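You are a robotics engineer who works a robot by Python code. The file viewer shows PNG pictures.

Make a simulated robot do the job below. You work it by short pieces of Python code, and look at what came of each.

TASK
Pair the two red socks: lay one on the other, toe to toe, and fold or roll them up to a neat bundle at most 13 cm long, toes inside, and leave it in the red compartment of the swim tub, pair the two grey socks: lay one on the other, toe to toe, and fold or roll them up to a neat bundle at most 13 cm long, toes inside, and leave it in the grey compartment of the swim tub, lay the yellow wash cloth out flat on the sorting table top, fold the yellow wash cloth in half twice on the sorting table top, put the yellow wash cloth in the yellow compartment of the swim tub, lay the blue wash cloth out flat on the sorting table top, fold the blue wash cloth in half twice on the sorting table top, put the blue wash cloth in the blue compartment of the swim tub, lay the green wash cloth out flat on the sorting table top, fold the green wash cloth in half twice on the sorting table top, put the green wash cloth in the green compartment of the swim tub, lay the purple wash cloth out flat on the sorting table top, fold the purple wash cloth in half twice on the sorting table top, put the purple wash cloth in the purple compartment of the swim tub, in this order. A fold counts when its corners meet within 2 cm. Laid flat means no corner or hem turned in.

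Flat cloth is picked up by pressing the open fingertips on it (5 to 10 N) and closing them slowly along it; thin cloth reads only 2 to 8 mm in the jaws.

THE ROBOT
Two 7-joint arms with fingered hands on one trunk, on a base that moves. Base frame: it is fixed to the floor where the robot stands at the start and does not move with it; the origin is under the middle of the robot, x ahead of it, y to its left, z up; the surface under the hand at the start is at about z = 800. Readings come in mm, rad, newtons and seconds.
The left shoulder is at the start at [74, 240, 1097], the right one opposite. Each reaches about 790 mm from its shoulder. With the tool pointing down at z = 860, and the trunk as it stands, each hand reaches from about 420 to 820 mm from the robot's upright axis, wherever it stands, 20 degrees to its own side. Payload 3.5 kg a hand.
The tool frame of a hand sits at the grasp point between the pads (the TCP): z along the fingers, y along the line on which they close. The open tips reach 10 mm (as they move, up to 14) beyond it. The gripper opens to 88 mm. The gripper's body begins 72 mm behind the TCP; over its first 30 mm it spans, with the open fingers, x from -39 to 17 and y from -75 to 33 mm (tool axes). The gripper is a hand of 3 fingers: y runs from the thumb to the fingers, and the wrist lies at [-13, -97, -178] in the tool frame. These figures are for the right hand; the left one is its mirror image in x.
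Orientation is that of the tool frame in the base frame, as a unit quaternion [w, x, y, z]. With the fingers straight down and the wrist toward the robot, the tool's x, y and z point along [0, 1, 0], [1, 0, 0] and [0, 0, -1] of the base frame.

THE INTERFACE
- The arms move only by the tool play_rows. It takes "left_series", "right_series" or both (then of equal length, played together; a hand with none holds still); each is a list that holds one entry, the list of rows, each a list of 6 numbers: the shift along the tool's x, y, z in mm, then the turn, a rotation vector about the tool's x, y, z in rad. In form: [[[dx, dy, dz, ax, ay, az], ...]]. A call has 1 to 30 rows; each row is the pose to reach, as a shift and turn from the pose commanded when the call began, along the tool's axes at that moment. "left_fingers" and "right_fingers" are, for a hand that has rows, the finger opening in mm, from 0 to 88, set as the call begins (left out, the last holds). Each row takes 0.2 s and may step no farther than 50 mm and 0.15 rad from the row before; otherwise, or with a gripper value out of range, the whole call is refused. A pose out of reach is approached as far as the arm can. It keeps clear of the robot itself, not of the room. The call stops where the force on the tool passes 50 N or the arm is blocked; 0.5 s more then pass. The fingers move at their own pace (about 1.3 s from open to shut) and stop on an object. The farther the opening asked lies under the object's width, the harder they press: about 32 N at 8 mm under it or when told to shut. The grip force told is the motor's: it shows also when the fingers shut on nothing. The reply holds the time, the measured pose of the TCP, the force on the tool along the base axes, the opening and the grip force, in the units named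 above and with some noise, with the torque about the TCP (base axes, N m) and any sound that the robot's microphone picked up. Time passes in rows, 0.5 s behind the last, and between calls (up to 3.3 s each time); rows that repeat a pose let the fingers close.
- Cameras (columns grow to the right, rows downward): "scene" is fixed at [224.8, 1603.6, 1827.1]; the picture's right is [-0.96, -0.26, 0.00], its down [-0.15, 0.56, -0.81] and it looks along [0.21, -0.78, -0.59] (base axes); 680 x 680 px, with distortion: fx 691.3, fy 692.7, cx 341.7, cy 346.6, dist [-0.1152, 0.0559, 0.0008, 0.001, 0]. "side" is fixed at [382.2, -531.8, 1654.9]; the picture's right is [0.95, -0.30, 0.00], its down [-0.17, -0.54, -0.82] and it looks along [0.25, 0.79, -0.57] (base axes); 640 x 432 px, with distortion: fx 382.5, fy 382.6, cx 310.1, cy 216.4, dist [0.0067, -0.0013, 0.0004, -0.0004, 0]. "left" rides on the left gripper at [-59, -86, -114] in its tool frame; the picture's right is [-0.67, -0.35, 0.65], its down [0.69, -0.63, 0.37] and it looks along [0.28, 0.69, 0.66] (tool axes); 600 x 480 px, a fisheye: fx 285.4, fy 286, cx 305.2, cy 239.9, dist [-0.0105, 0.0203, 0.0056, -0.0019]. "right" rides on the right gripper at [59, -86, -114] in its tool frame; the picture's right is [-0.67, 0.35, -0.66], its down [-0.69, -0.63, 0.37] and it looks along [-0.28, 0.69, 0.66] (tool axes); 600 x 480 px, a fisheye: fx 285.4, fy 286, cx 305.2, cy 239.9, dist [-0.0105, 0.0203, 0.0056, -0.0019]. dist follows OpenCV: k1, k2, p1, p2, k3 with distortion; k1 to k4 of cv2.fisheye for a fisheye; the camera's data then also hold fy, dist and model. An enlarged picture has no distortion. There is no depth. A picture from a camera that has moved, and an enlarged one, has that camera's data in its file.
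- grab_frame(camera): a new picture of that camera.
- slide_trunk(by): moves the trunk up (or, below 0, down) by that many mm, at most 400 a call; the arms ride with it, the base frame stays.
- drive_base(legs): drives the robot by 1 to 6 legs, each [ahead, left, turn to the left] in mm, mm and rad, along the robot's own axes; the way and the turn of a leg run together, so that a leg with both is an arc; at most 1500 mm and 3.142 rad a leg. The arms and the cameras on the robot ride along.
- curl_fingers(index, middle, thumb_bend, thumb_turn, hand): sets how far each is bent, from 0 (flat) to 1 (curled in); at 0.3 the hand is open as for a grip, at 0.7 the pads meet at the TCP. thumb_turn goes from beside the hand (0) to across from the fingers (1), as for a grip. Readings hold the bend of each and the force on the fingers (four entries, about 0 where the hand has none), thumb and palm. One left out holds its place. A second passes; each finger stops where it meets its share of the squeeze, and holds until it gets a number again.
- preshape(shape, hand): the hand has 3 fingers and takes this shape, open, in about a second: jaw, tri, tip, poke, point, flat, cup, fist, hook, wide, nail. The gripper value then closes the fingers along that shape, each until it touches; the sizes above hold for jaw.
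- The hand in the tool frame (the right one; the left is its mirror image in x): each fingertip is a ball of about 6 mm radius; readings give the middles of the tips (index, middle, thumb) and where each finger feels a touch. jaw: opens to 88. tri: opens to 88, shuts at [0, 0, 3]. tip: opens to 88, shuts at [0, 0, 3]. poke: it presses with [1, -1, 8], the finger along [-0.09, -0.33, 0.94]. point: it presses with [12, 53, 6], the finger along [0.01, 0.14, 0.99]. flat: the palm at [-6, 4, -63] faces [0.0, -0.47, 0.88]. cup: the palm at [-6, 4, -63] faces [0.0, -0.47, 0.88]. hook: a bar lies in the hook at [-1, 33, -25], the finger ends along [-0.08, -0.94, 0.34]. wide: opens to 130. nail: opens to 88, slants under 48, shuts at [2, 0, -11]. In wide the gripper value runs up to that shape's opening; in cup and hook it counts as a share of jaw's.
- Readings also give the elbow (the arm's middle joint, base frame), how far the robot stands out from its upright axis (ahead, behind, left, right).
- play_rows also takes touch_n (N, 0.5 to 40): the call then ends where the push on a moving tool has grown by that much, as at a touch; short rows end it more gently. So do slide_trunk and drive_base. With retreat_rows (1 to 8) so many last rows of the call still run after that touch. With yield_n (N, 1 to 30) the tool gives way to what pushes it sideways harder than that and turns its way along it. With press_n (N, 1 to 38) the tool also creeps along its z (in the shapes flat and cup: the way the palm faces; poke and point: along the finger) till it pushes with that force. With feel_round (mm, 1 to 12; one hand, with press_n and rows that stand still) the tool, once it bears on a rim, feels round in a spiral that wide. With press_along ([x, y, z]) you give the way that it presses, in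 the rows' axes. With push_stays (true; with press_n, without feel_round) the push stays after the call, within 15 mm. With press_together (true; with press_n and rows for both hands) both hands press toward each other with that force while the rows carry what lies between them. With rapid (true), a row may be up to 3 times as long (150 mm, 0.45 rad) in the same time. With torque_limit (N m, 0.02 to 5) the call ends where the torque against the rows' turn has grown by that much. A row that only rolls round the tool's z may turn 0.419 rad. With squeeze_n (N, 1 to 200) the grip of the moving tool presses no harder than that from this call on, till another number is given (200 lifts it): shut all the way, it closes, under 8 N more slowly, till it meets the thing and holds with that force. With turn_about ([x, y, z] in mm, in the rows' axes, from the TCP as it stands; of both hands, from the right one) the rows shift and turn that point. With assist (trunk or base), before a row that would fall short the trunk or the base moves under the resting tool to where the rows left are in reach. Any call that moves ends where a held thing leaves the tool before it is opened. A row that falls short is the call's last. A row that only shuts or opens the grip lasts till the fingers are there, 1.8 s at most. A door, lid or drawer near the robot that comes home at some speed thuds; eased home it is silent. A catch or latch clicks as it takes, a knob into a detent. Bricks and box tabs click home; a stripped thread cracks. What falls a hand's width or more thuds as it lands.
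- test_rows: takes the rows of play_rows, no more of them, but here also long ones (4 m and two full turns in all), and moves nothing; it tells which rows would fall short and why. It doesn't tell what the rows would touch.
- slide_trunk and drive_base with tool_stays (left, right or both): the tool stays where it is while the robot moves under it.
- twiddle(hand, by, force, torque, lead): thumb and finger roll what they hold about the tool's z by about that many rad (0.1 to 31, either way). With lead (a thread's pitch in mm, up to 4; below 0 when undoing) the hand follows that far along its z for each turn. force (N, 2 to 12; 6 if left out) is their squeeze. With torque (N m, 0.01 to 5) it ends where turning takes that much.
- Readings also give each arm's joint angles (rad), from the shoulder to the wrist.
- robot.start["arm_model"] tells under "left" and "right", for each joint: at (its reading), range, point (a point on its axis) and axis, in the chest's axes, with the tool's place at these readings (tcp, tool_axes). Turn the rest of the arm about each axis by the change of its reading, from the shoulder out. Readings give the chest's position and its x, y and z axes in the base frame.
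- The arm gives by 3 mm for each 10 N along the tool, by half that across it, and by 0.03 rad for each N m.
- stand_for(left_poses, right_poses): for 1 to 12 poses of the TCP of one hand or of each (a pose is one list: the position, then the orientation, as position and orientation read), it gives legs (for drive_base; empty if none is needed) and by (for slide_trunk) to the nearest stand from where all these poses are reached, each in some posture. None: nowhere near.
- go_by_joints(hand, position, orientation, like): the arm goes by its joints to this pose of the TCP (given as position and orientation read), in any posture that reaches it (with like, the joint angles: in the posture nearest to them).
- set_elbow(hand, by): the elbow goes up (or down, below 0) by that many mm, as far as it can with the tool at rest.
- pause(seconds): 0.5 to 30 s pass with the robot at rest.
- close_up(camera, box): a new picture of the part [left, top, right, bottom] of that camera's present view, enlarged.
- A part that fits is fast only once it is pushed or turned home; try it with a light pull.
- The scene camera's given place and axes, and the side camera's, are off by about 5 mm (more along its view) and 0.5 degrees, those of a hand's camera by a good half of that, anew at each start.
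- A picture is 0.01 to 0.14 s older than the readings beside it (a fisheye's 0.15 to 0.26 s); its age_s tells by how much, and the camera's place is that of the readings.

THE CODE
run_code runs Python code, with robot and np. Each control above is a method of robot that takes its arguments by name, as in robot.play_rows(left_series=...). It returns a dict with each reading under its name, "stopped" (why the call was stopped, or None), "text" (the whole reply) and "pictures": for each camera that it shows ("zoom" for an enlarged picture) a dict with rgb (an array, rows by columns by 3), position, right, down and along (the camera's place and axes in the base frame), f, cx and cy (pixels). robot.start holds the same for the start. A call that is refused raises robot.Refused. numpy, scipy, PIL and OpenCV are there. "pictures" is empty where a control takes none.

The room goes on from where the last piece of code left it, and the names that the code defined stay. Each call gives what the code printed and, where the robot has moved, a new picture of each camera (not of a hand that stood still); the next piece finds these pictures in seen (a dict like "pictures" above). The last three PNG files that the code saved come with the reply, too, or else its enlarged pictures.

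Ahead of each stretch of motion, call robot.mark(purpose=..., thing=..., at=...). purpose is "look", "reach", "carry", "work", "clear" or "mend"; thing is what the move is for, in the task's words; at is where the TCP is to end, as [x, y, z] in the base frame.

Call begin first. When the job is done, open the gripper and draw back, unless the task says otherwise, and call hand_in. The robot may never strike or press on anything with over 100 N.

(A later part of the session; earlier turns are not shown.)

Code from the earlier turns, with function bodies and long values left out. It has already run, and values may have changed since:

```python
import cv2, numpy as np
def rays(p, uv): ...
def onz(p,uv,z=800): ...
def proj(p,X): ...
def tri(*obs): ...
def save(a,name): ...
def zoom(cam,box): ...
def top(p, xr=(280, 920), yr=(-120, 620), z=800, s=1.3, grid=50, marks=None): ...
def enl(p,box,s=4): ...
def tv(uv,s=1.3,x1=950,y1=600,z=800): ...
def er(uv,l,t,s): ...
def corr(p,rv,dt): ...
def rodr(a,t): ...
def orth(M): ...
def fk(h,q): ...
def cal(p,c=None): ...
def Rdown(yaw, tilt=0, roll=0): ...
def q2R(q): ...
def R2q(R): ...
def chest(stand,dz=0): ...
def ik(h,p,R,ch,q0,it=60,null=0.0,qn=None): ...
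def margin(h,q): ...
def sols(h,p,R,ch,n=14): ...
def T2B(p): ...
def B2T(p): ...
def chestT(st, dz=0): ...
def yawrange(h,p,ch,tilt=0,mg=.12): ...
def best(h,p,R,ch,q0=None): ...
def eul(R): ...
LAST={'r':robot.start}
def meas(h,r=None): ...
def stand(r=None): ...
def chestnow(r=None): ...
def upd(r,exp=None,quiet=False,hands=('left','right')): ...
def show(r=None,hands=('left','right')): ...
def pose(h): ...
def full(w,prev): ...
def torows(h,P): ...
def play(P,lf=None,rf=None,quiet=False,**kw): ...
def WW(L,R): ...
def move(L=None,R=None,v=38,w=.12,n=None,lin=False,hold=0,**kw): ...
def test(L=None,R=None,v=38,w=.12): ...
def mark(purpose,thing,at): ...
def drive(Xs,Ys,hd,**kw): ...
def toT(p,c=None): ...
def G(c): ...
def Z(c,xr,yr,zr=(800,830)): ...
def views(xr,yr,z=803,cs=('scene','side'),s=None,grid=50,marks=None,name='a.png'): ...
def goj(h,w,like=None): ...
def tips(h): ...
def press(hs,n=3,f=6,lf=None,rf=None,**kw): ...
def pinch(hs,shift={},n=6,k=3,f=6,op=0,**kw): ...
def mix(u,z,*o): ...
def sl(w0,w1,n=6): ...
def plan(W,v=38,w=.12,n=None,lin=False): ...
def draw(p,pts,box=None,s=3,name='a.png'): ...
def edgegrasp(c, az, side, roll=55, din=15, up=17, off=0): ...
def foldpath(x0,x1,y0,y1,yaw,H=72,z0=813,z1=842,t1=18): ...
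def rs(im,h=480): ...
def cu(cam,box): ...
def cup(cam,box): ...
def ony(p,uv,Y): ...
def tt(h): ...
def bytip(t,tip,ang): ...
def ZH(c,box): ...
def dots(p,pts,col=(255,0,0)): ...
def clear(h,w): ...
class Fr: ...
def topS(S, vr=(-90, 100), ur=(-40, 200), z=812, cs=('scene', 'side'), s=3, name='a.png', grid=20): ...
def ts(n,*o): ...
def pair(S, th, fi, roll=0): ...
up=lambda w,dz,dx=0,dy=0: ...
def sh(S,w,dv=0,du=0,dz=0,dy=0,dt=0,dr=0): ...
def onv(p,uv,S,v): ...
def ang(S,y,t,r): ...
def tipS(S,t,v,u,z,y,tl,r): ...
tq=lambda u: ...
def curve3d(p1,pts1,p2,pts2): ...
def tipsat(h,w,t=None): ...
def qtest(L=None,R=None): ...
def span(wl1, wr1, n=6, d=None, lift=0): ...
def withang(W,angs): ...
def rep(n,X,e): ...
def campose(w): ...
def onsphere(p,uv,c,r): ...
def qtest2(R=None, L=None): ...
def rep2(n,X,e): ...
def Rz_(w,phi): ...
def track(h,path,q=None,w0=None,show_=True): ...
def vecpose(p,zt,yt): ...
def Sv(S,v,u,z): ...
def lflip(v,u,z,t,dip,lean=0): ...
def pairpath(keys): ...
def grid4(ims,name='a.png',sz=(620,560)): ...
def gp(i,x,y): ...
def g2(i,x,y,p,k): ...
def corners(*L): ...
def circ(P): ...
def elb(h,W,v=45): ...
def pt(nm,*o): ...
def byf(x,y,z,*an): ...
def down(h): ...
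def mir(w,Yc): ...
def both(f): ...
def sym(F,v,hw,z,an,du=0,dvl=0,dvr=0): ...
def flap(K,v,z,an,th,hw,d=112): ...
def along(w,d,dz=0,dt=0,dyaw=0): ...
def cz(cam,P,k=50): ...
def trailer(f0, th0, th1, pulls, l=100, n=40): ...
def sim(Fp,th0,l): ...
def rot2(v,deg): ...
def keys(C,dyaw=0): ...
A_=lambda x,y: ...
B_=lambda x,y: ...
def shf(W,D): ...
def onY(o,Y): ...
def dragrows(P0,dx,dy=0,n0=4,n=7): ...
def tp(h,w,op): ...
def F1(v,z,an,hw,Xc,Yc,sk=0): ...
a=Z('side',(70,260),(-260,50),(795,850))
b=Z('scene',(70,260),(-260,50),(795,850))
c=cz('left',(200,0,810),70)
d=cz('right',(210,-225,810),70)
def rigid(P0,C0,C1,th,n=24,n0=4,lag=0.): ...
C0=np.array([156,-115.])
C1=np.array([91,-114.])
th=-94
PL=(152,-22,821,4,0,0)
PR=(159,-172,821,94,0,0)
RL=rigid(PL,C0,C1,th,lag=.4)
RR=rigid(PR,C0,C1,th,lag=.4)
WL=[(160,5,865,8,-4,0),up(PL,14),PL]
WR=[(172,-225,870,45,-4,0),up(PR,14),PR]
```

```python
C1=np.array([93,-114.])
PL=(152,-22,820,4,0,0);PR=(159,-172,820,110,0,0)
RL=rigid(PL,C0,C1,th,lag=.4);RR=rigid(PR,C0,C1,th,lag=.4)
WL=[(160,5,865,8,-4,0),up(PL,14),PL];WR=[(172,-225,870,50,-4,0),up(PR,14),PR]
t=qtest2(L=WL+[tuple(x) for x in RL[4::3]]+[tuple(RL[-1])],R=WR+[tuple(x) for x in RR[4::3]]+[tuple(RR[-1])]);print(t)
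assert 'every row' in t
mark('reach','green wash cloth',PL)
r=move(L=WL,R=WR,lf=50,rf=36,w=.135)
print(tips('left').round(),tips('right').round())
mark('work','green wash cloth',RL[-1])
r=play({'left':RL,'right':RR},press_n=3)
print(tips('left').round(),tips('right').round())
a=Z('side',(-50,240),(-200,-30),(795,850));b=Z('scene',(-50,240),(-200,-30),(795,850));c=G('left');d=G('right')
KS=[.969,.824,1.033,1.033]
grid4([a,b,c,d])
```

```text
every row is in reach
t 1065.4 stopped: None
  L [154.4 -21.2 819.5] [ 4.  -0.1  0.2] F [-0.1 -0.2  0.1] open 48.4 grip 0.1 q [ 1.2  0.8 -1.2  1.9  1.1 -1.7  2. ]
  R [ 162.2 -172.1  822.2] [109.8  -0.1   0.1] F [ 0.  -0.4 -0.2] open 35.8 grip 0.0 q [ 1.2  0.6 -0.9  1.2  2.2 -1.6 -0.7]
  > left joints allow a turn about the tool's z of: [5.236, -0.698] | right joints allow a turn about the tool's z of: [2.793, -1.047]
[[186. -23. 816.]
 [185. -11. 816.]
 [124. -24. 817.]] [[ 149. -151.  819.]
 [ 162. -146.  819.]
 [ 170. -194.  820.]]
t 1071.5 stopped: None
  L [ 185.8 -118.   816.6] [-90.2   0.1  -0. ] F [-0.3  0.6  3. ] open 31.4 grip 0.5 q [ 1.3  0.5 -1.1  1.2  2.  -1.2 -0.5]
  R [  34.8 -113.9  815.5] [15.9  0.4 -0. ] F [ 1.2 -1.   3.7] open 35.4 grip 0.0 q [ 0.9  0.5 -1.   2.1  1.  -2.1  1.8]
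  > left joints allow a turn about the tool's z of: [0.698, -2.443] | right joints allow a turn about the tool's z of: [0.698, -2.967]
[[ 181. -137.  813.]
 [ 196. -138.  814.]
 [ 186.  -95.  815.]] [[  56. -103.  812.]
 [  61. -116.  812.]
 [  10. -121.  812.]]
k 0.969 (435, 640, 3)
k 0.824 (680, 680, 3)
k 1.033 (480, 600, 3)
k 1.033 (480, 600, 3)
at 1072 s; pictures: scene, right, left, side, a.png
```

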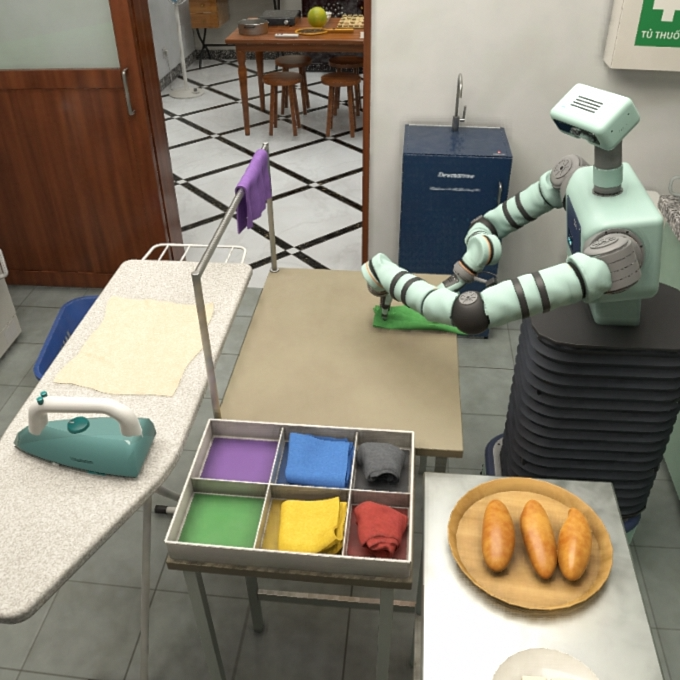

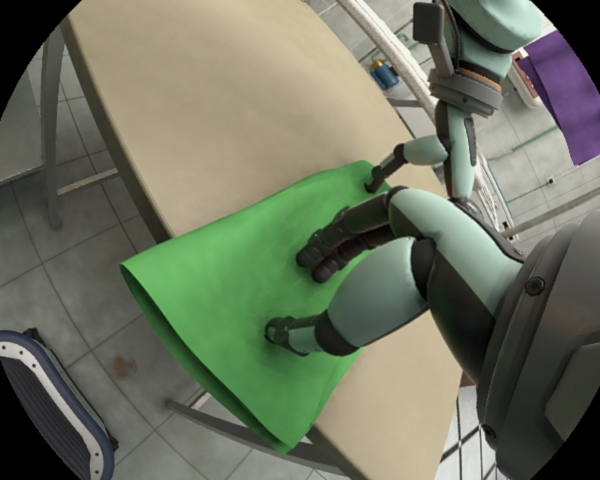

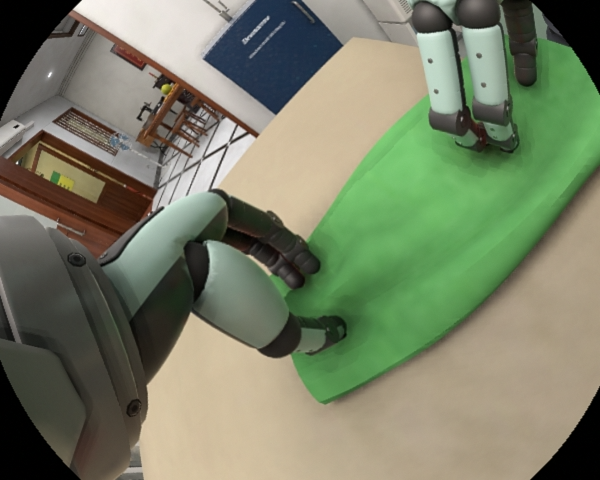

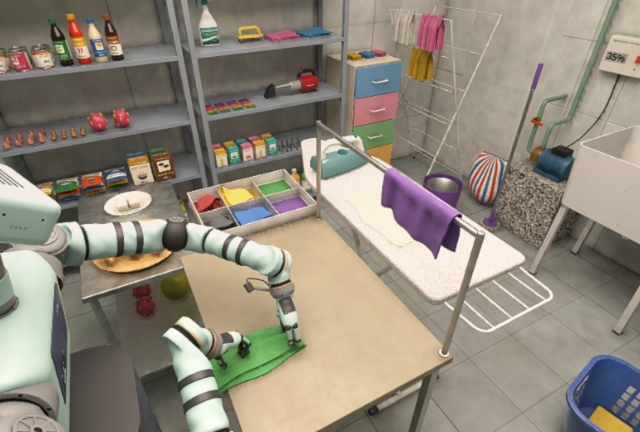

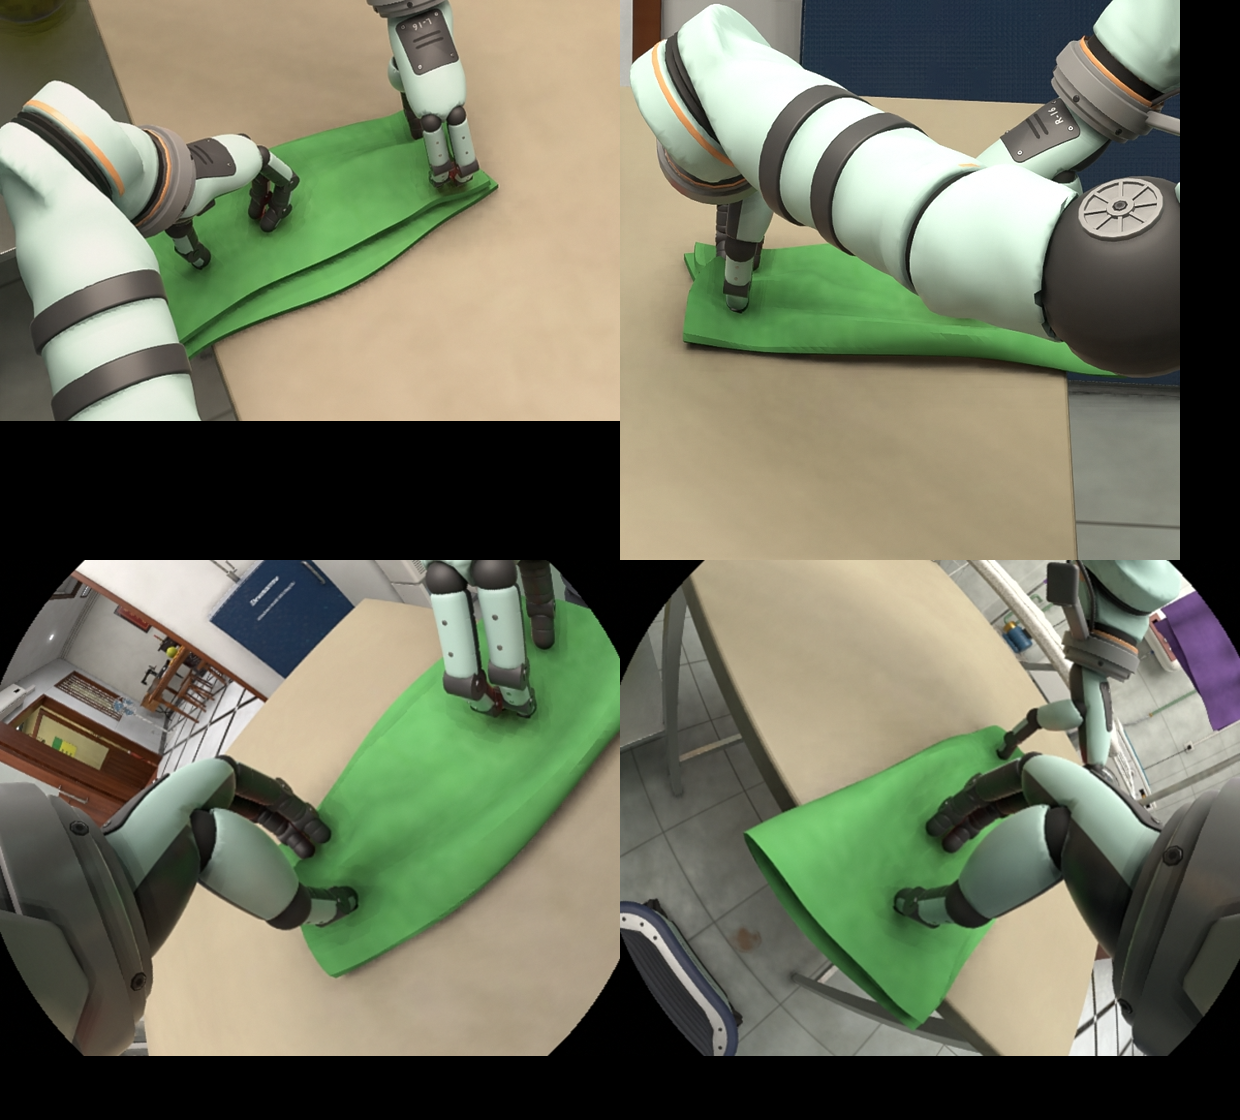

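```python
a=Z('side',(140,230),(-190,-50),(795,830));b=Z('scene',(140,230),(-190,-50),(795,830));c=cz('left',(190,-115,810),100);d=cz('right',(-25,-115,805),140)
KS=[.969,.824,.933,.933]
grid4([a,b,c,d])
print(LAST['r']['text'])
ps=views((-60,240),(-210,-20),808,cs=('side','scene','left','right'),grid=20,name='b.png')
```

```text
k 0.969 (435, 640, 3)
k 0.824 (680, 680, 3)
k 0.933 (600, 600, 3)
k 0.933 (600, 600, 3)
time_s: 1071.5
left_position: [516.4, 107.3, 816.6]
left_orientation: [0.001, 0.997, 0.082, 0.0]
left_ft_force: [-0.4, 0.5, 3.0]
left_moment: [0.04, 0.01, 0.04]
left_opening: 31.4
left_finger_force: 0.5
left_shape: jaw
left_bend: [0.59, 0.58, 0.54, 1.0]
left_finger forces: [0.0, 0.1, 0.0, 0.1, 0.1, 0.0]
left_fingertips: [[-4.6, 19.0, 3.4], [9.8, 19.9, 3.0], [0.2, -22.9, 1.9]]
left_joint angles: [1.321, 0.522, -1.094, 1.164, 2.039, -1.21, -0.518]
left_elbow: [271.9, 366.0, 1023.6]
right_position: [366.8, 86.2, 815.5]
right_orientation: [0.002, 0.534, 0.846, 0.003]
right_ft_force: [1.4, -0.8, 3.7]
right_moment: [-0.02, -0.01, 0.02]
right_opening: 35.4
right_finger_force: 0.0
right_shape: jaw
right_bend: [0.54, 0.54, 0.54, 1.0]
right_finger forces: [0.0, 0.0, 0.0, 0.0, 0.0, 0.0]
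right_fingertips: [[5.0, 23.8, 3.3], [-9.1, 24.3, 3.3], [-0.4, -25.5, 2.9]]
right_joint angles: [0.885, 0.456, -1.014, 2.142, 0.983, -2.073, 1.817]
right_elbow: [293.6, -241.0, 914.8]
left joints allow a turn about the tool's z of: [0.698, -2.443]
right joints allow a turn about the tool's z of: [0.698, -2.967]
trunk travel left (down, up): [-195.0, 260.0]
robot x, y, heading: [-40.6, 17.7, 0.16]
stands out: [631.0, 260.0, 365.0, 378.0]
chest position: [-12.4, 25.5, 1118.8]
chest axes: [[0.9713, 0.1566, -0.1788], [-0.1592, 0.9872, -0.0001], [0.1765, 0.0286, 0.9839]]
scale 3
at 1072 s; pictures: a.png, b.png
```

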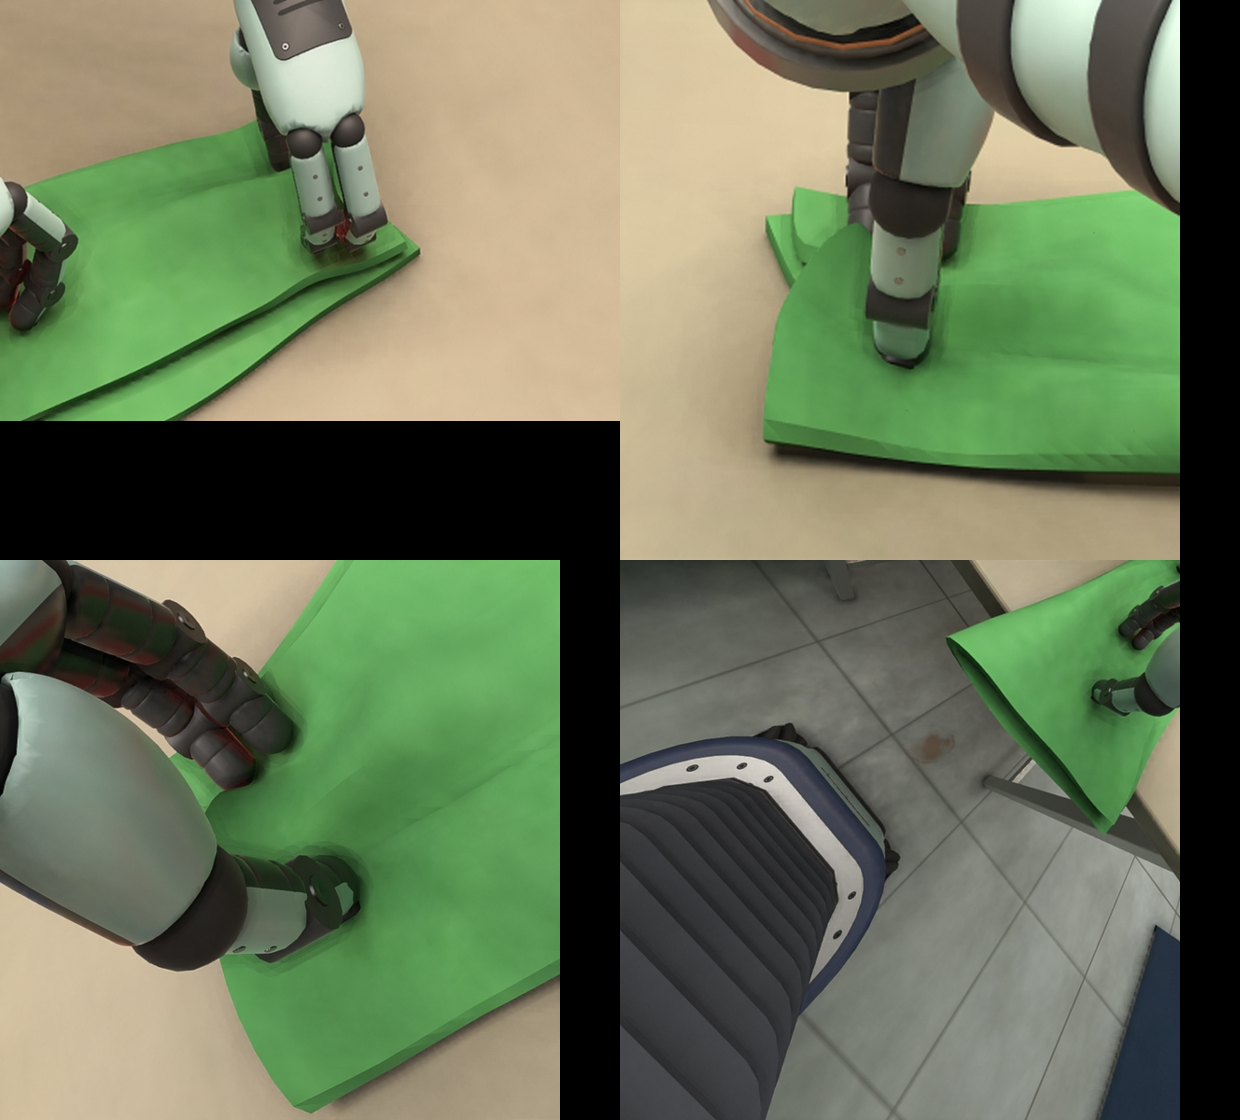

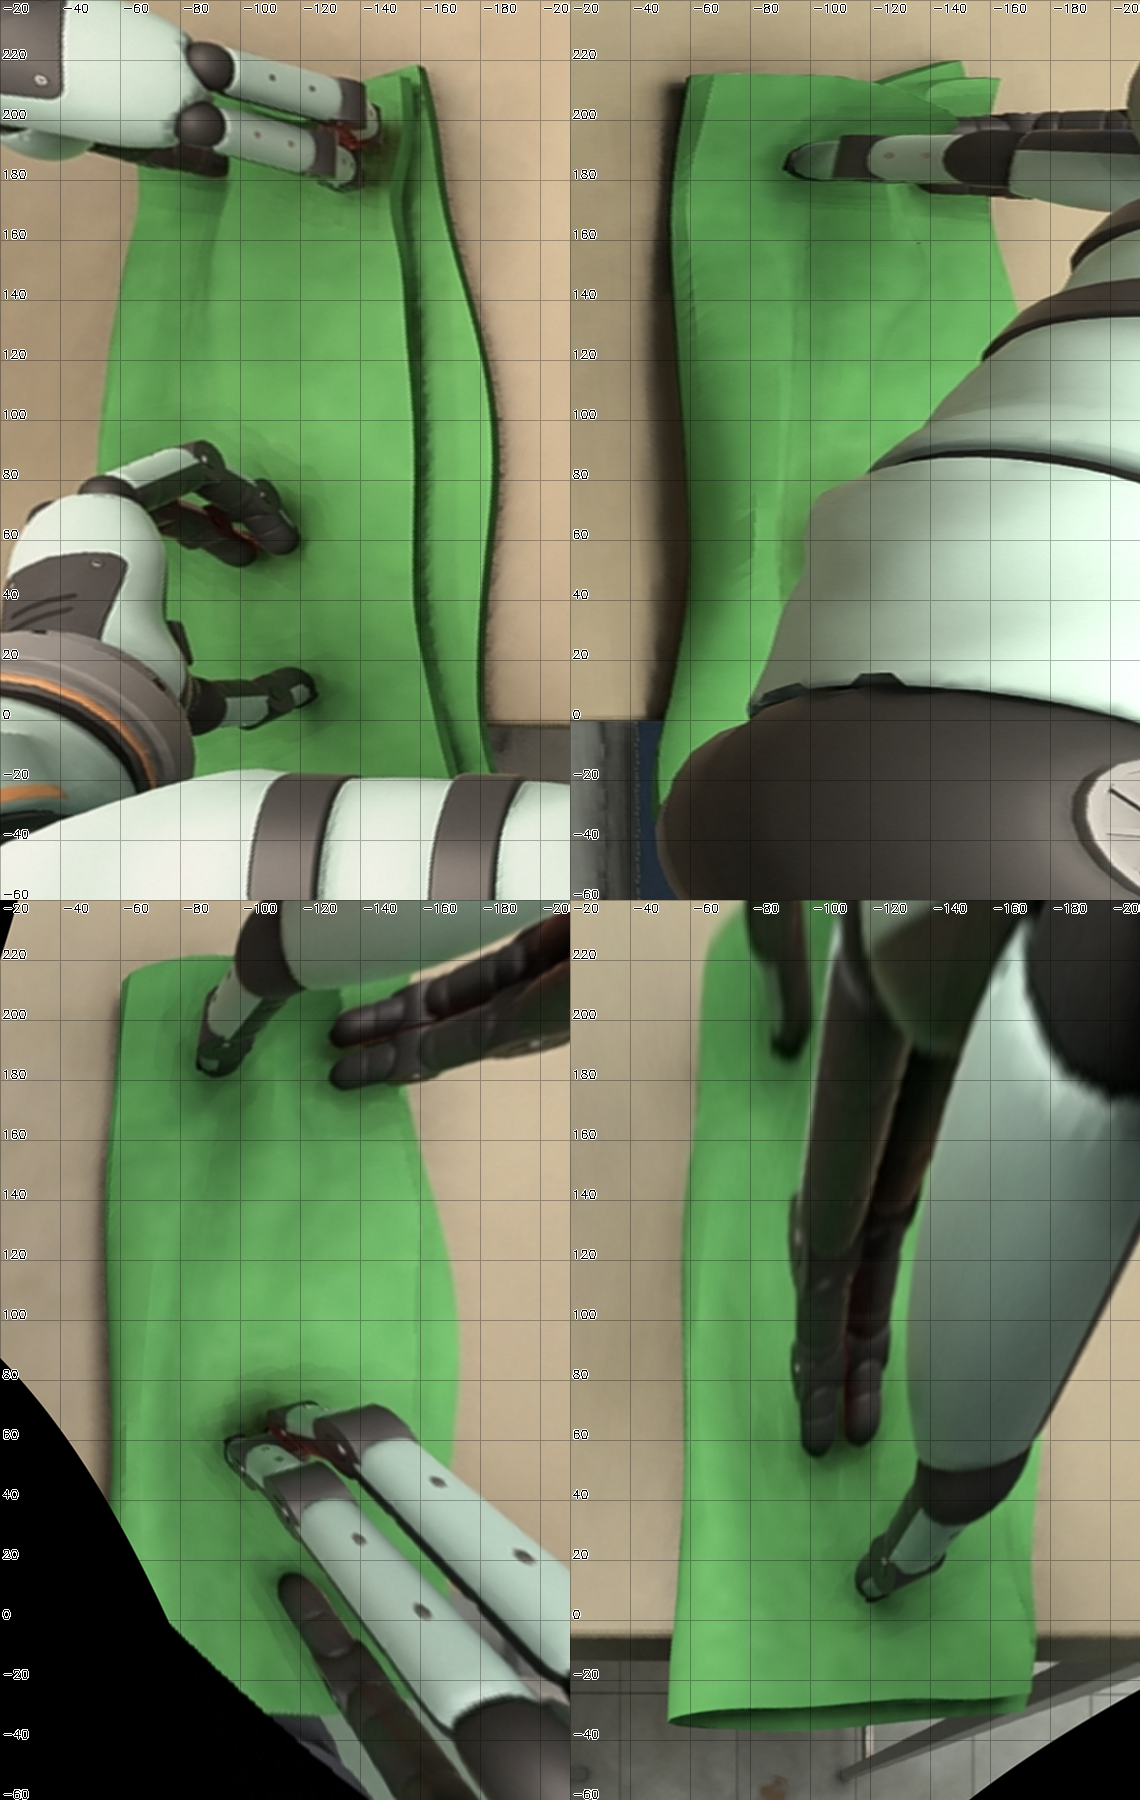

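```python
mark('mend','green wash cloth',(185,-122,817))
l=pose('left');print(l)
P_=dragrows(l,0,-4,n0=1,n=5)
r=play({'left':P_},lf=52,press_n=1.5)
print(tips('left').round(),LAST['r']['left_bend'])
a=Z('side',(140,230),(-190,-50),(795,830));b=Z('scene',(140,230),(-190,-50),(795,830));c=cz('left',(190,-115,810),100);d=G('right')
grid4([a,b,c,d])
```

```text
[ 185.9 -118.1  815.7  -90.    -0.     0. ]
t 1073.9 stopped: None
  L [ 185.2 -120.8  817.8] [-90.2  -0.   -0.1] F [-0.4 -1.1  2.6] open 31.8 grip 1.0 q [ 1.3  0.5 -1.1  1.2  2.  -1.2 -0.5]
  > left joints allow a turn about the tool's z of: [0.698, -2.443]
[[ 180. -143.  815.]
 [ 193. -143.  815.]
 [ 185. -100.  816.]] [0.55, 0.56, 0.57, 1.0]
k 0.969 (435, 640, 3)
k 0.824 (680, 680, 3)
k 0.933 (600, 600, 3)
k 1.033 (480, 600, 3)
at 1074 s; pictures: scene, left, side, a.png
```

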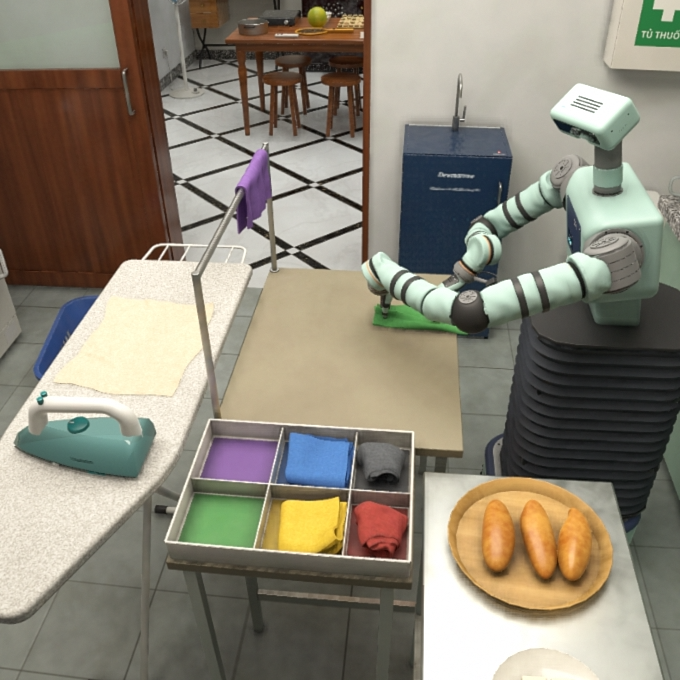

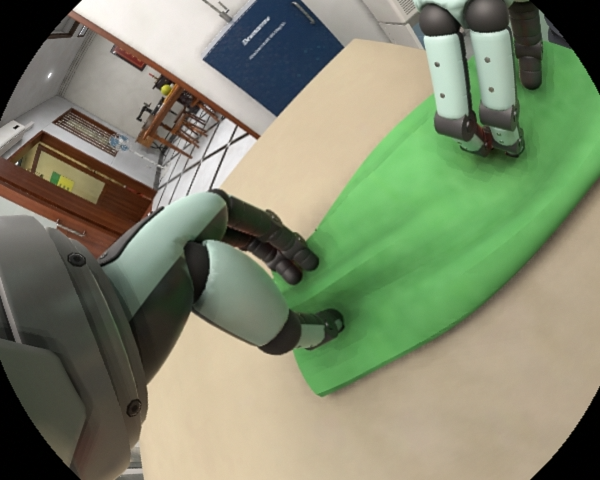

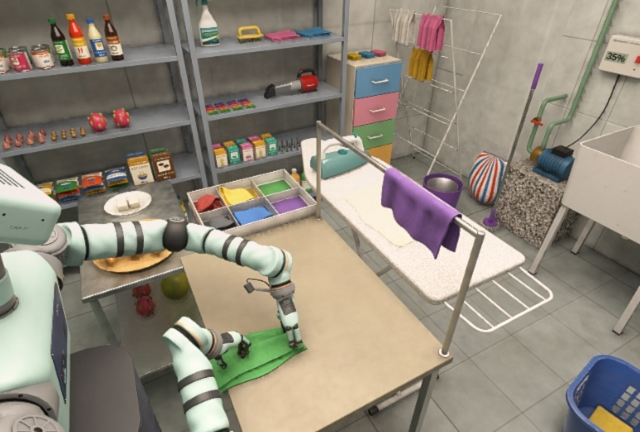

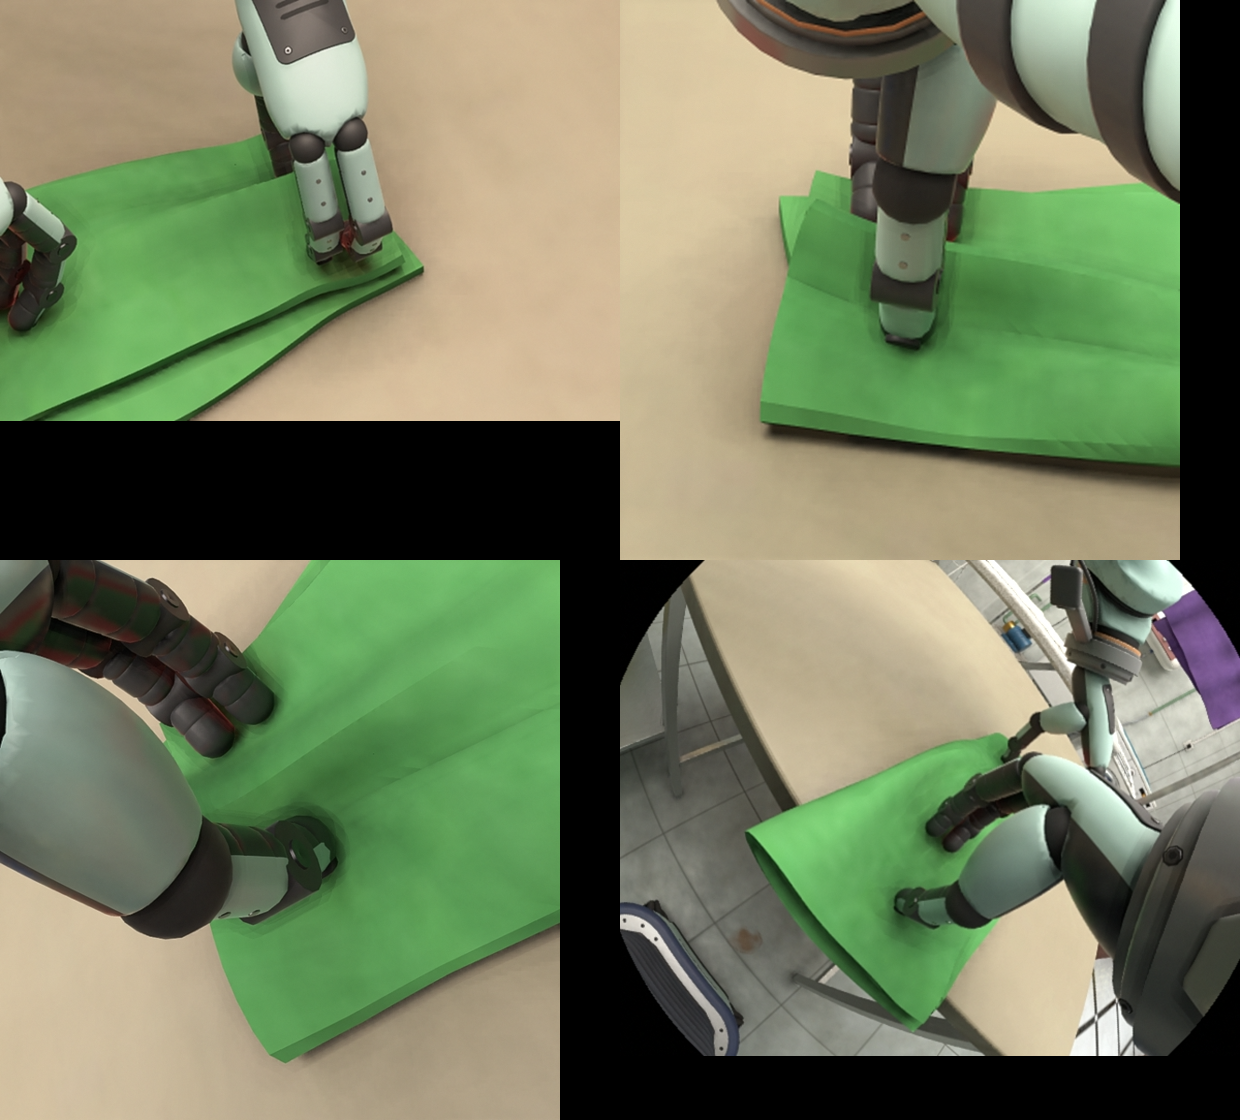

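```python
l=pose('left');print(l)
P_=np.array([l+[0,0,dz,0,0,0] for dz in (1,2,3,4,6,10,18,26)])
r=play({'left':P_})
print(tips('left').round(),LAST['r']['left_bend'])
a=Z('side',(140,230),(-190,-50),(795,830));b=Z('scene',(140,230),(-190,-50),(795,830));c=cz('left',(190,-115,810),100);d=G('right')
grid4([a,b,c,d])
```

```text
[ 185.2 -120.6  817.   -90.    -0.     0. ]
t 1076.0 stopped: None
  L [ 186.  -119.6  843.8] [-90.2  -0.   -0.1] F [ 1.  -0.3 -0.8] open 48.9 grip 0.0 q [ 1.4  0.5 -1.1  1.2  2.1 -1.2 -0.5]
  > left joints allow a turn about the tool's z of: [0.698, -2.967]
[[ 180. -152.  841.]
 [ 195. -151.  840.]
 [ 186.  -87.  841.]] [0.47, 0.47, 0.49, 1.0]
k 0.969 (435, 640, 3)
k 0.824 (680, 680, 3)
k 0.933 (600, 600, 3)
k 1.033 (480, 600, 3)
at 1076 s; pictures: scene, right, left, side, a.png
```

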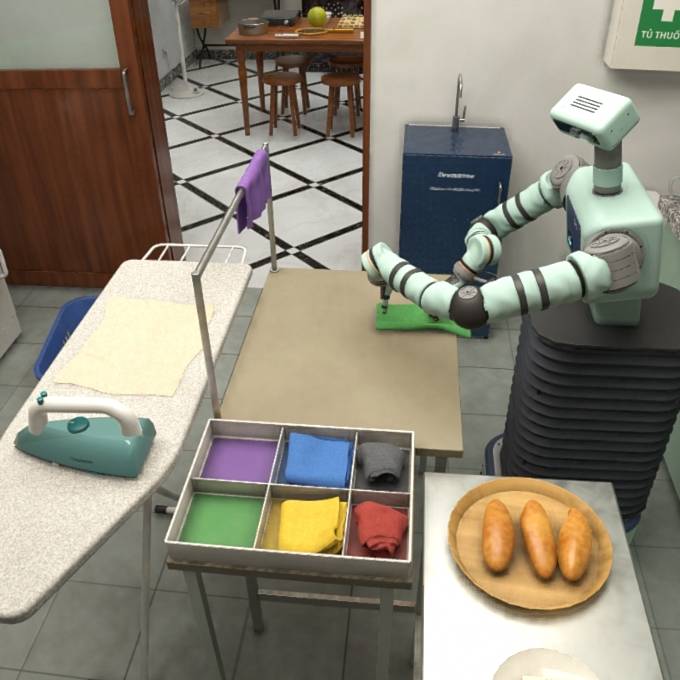

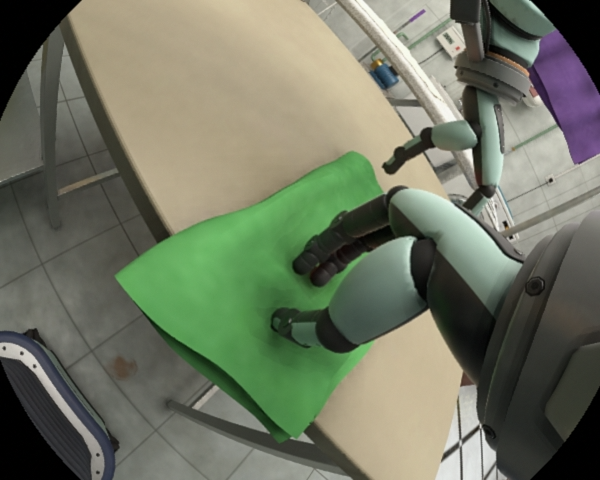

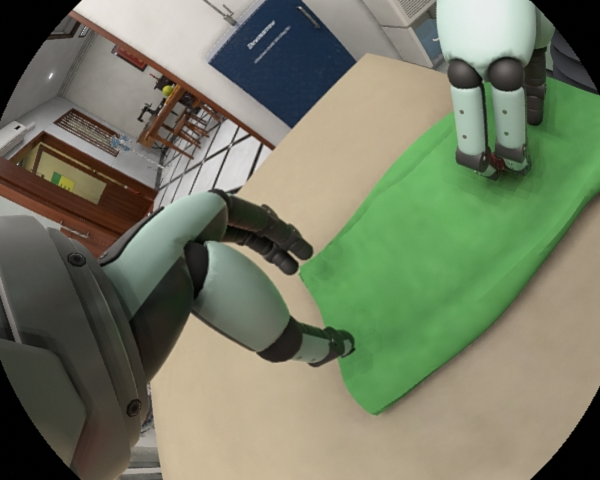

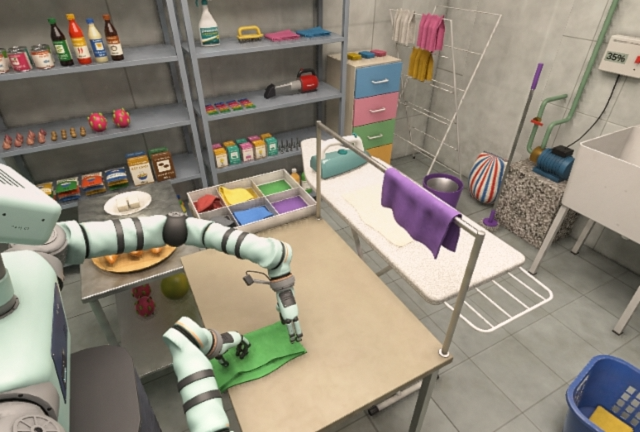

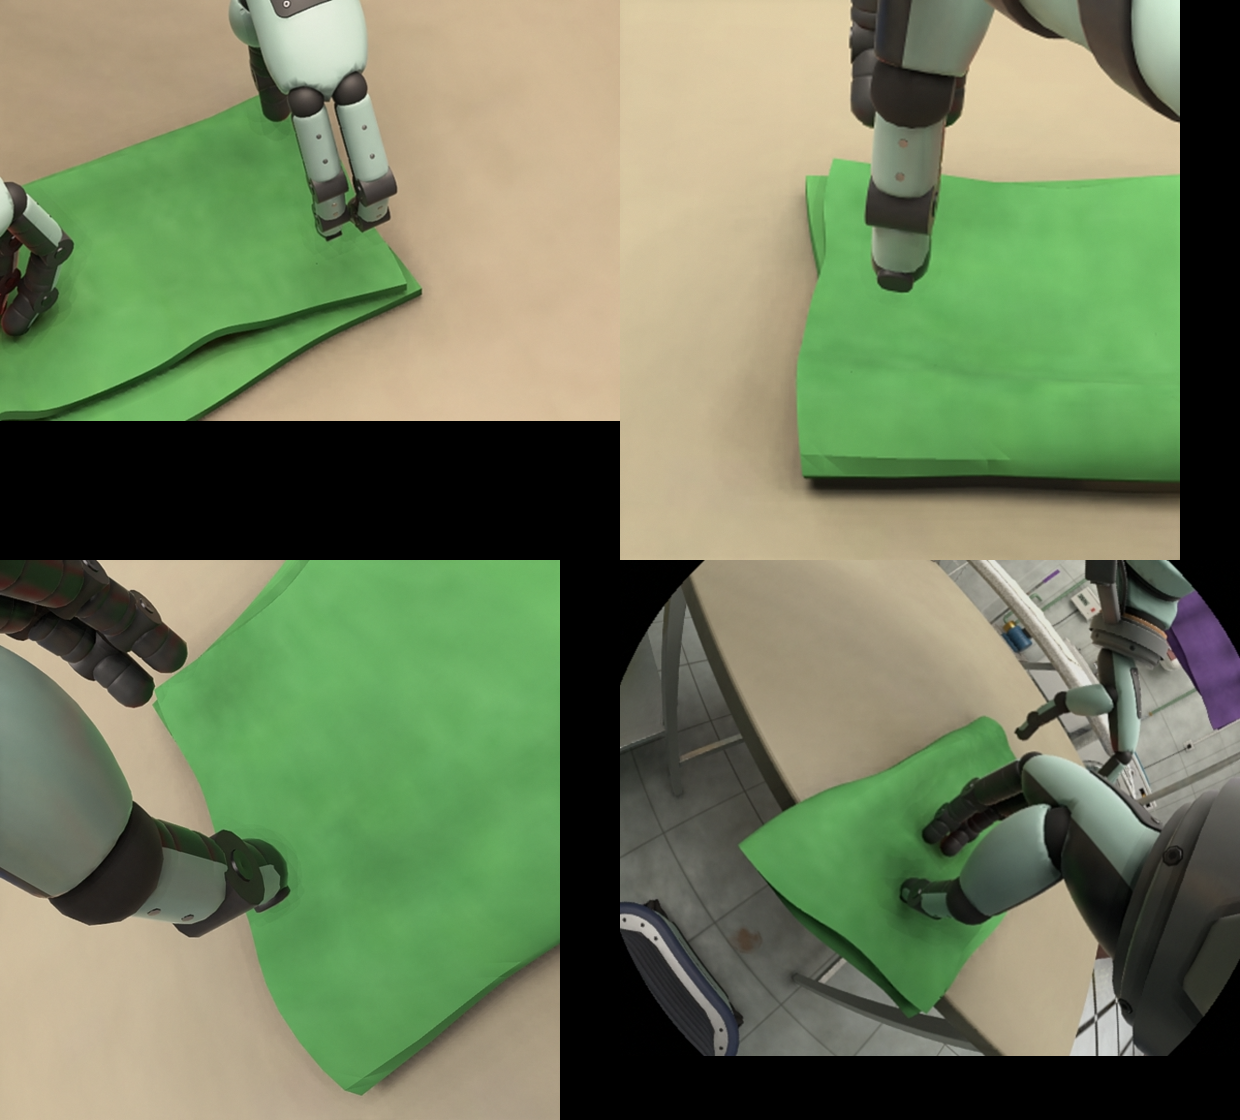

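```python
show()
l=pose('right');print(l)
P_=np.array([l+[0,0,dz,0,0,0] for dz in (1,2,3,4,5,7,11,19)])
r=play({'right':P_},quiet=True)
WR=[(15,-150,850,40,8,0),(-8,-185,838,60,20,0)];WL=[(110,-75,858,-80,8,0),(10,-40,845,-66,20,0)]
print(qtest2(L=WL,R=WR))
mark('reach','green wash cloth',(-13,-155,803))
r=move(L=WL,R=WR,lf=50,rf=50)
a=Z('side',(-50,240),(-200,-30),(795,830));b=Z('scene',(-50,240),(-200,-30),(795,830));c=cz('left',(-20,-115,805),110);d=cz('right',(-20,-115,805),110)
grid4([a,b,c,d])
ps=views((-60,240),(-210,-20),808,cs=('side','scene'),grid=20,name='b.png')
```

```text
t 1076.0 stopped: None
  L [ 186.  -119.6  843.8] [-90.2  -0.   -0.1] F [ 1.  -0.3 -0.8] open 48.9 grip 0.0 q [ 1.4  0.5 -1.1  1.2  2.1 -1.2 -0.5]
  R [  34.6 -113.8  815.1] [15.9  0.3  0. ] F [ 0.4 -0.2  4.4] open 27.8 grip 1.3 q [ 0.9  0.5 -1.   2.1  1.  -2.1  1.8]
  > left joints allow a turn about the tool's z of: [0.698, -2.967]
[  34.6 -113.7  814.4   16.    -0.     0. ]
every row is in reach
t 1080.6 stopped: None
  L [  8.9 -40.9 843.7] [-65.9  19.7   0. ] F [ 0.3 -0.2  0. ] open 49.9 grip 0.1 q [ 0.7  1.1 -0.9  2.3  1.1 -0.7  0.4]
  R [  -7.6 -183.8  839.8] [59.7 19.9 -0.2] F [-0.3  0.1 -0.6] open 48.4 grip 0.0 q [ 0.6  1.1 -0.9  2.4  0.8 -0.8  0.6]
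  > left joints allow a turn about the tool's z of: [5.411, -1.745] | right joints allow a turn about the tool's z of: [1.571, -0.349]
k 0.969 (435, 640, 3)
k 0.824 (680, 680, 3)
k 0.933 (600, 600, 3)
k 0.933 (600, 600, 3)
scale 3
at 1081 s; pictures: scene, right, left, side, a.png, b.png
```

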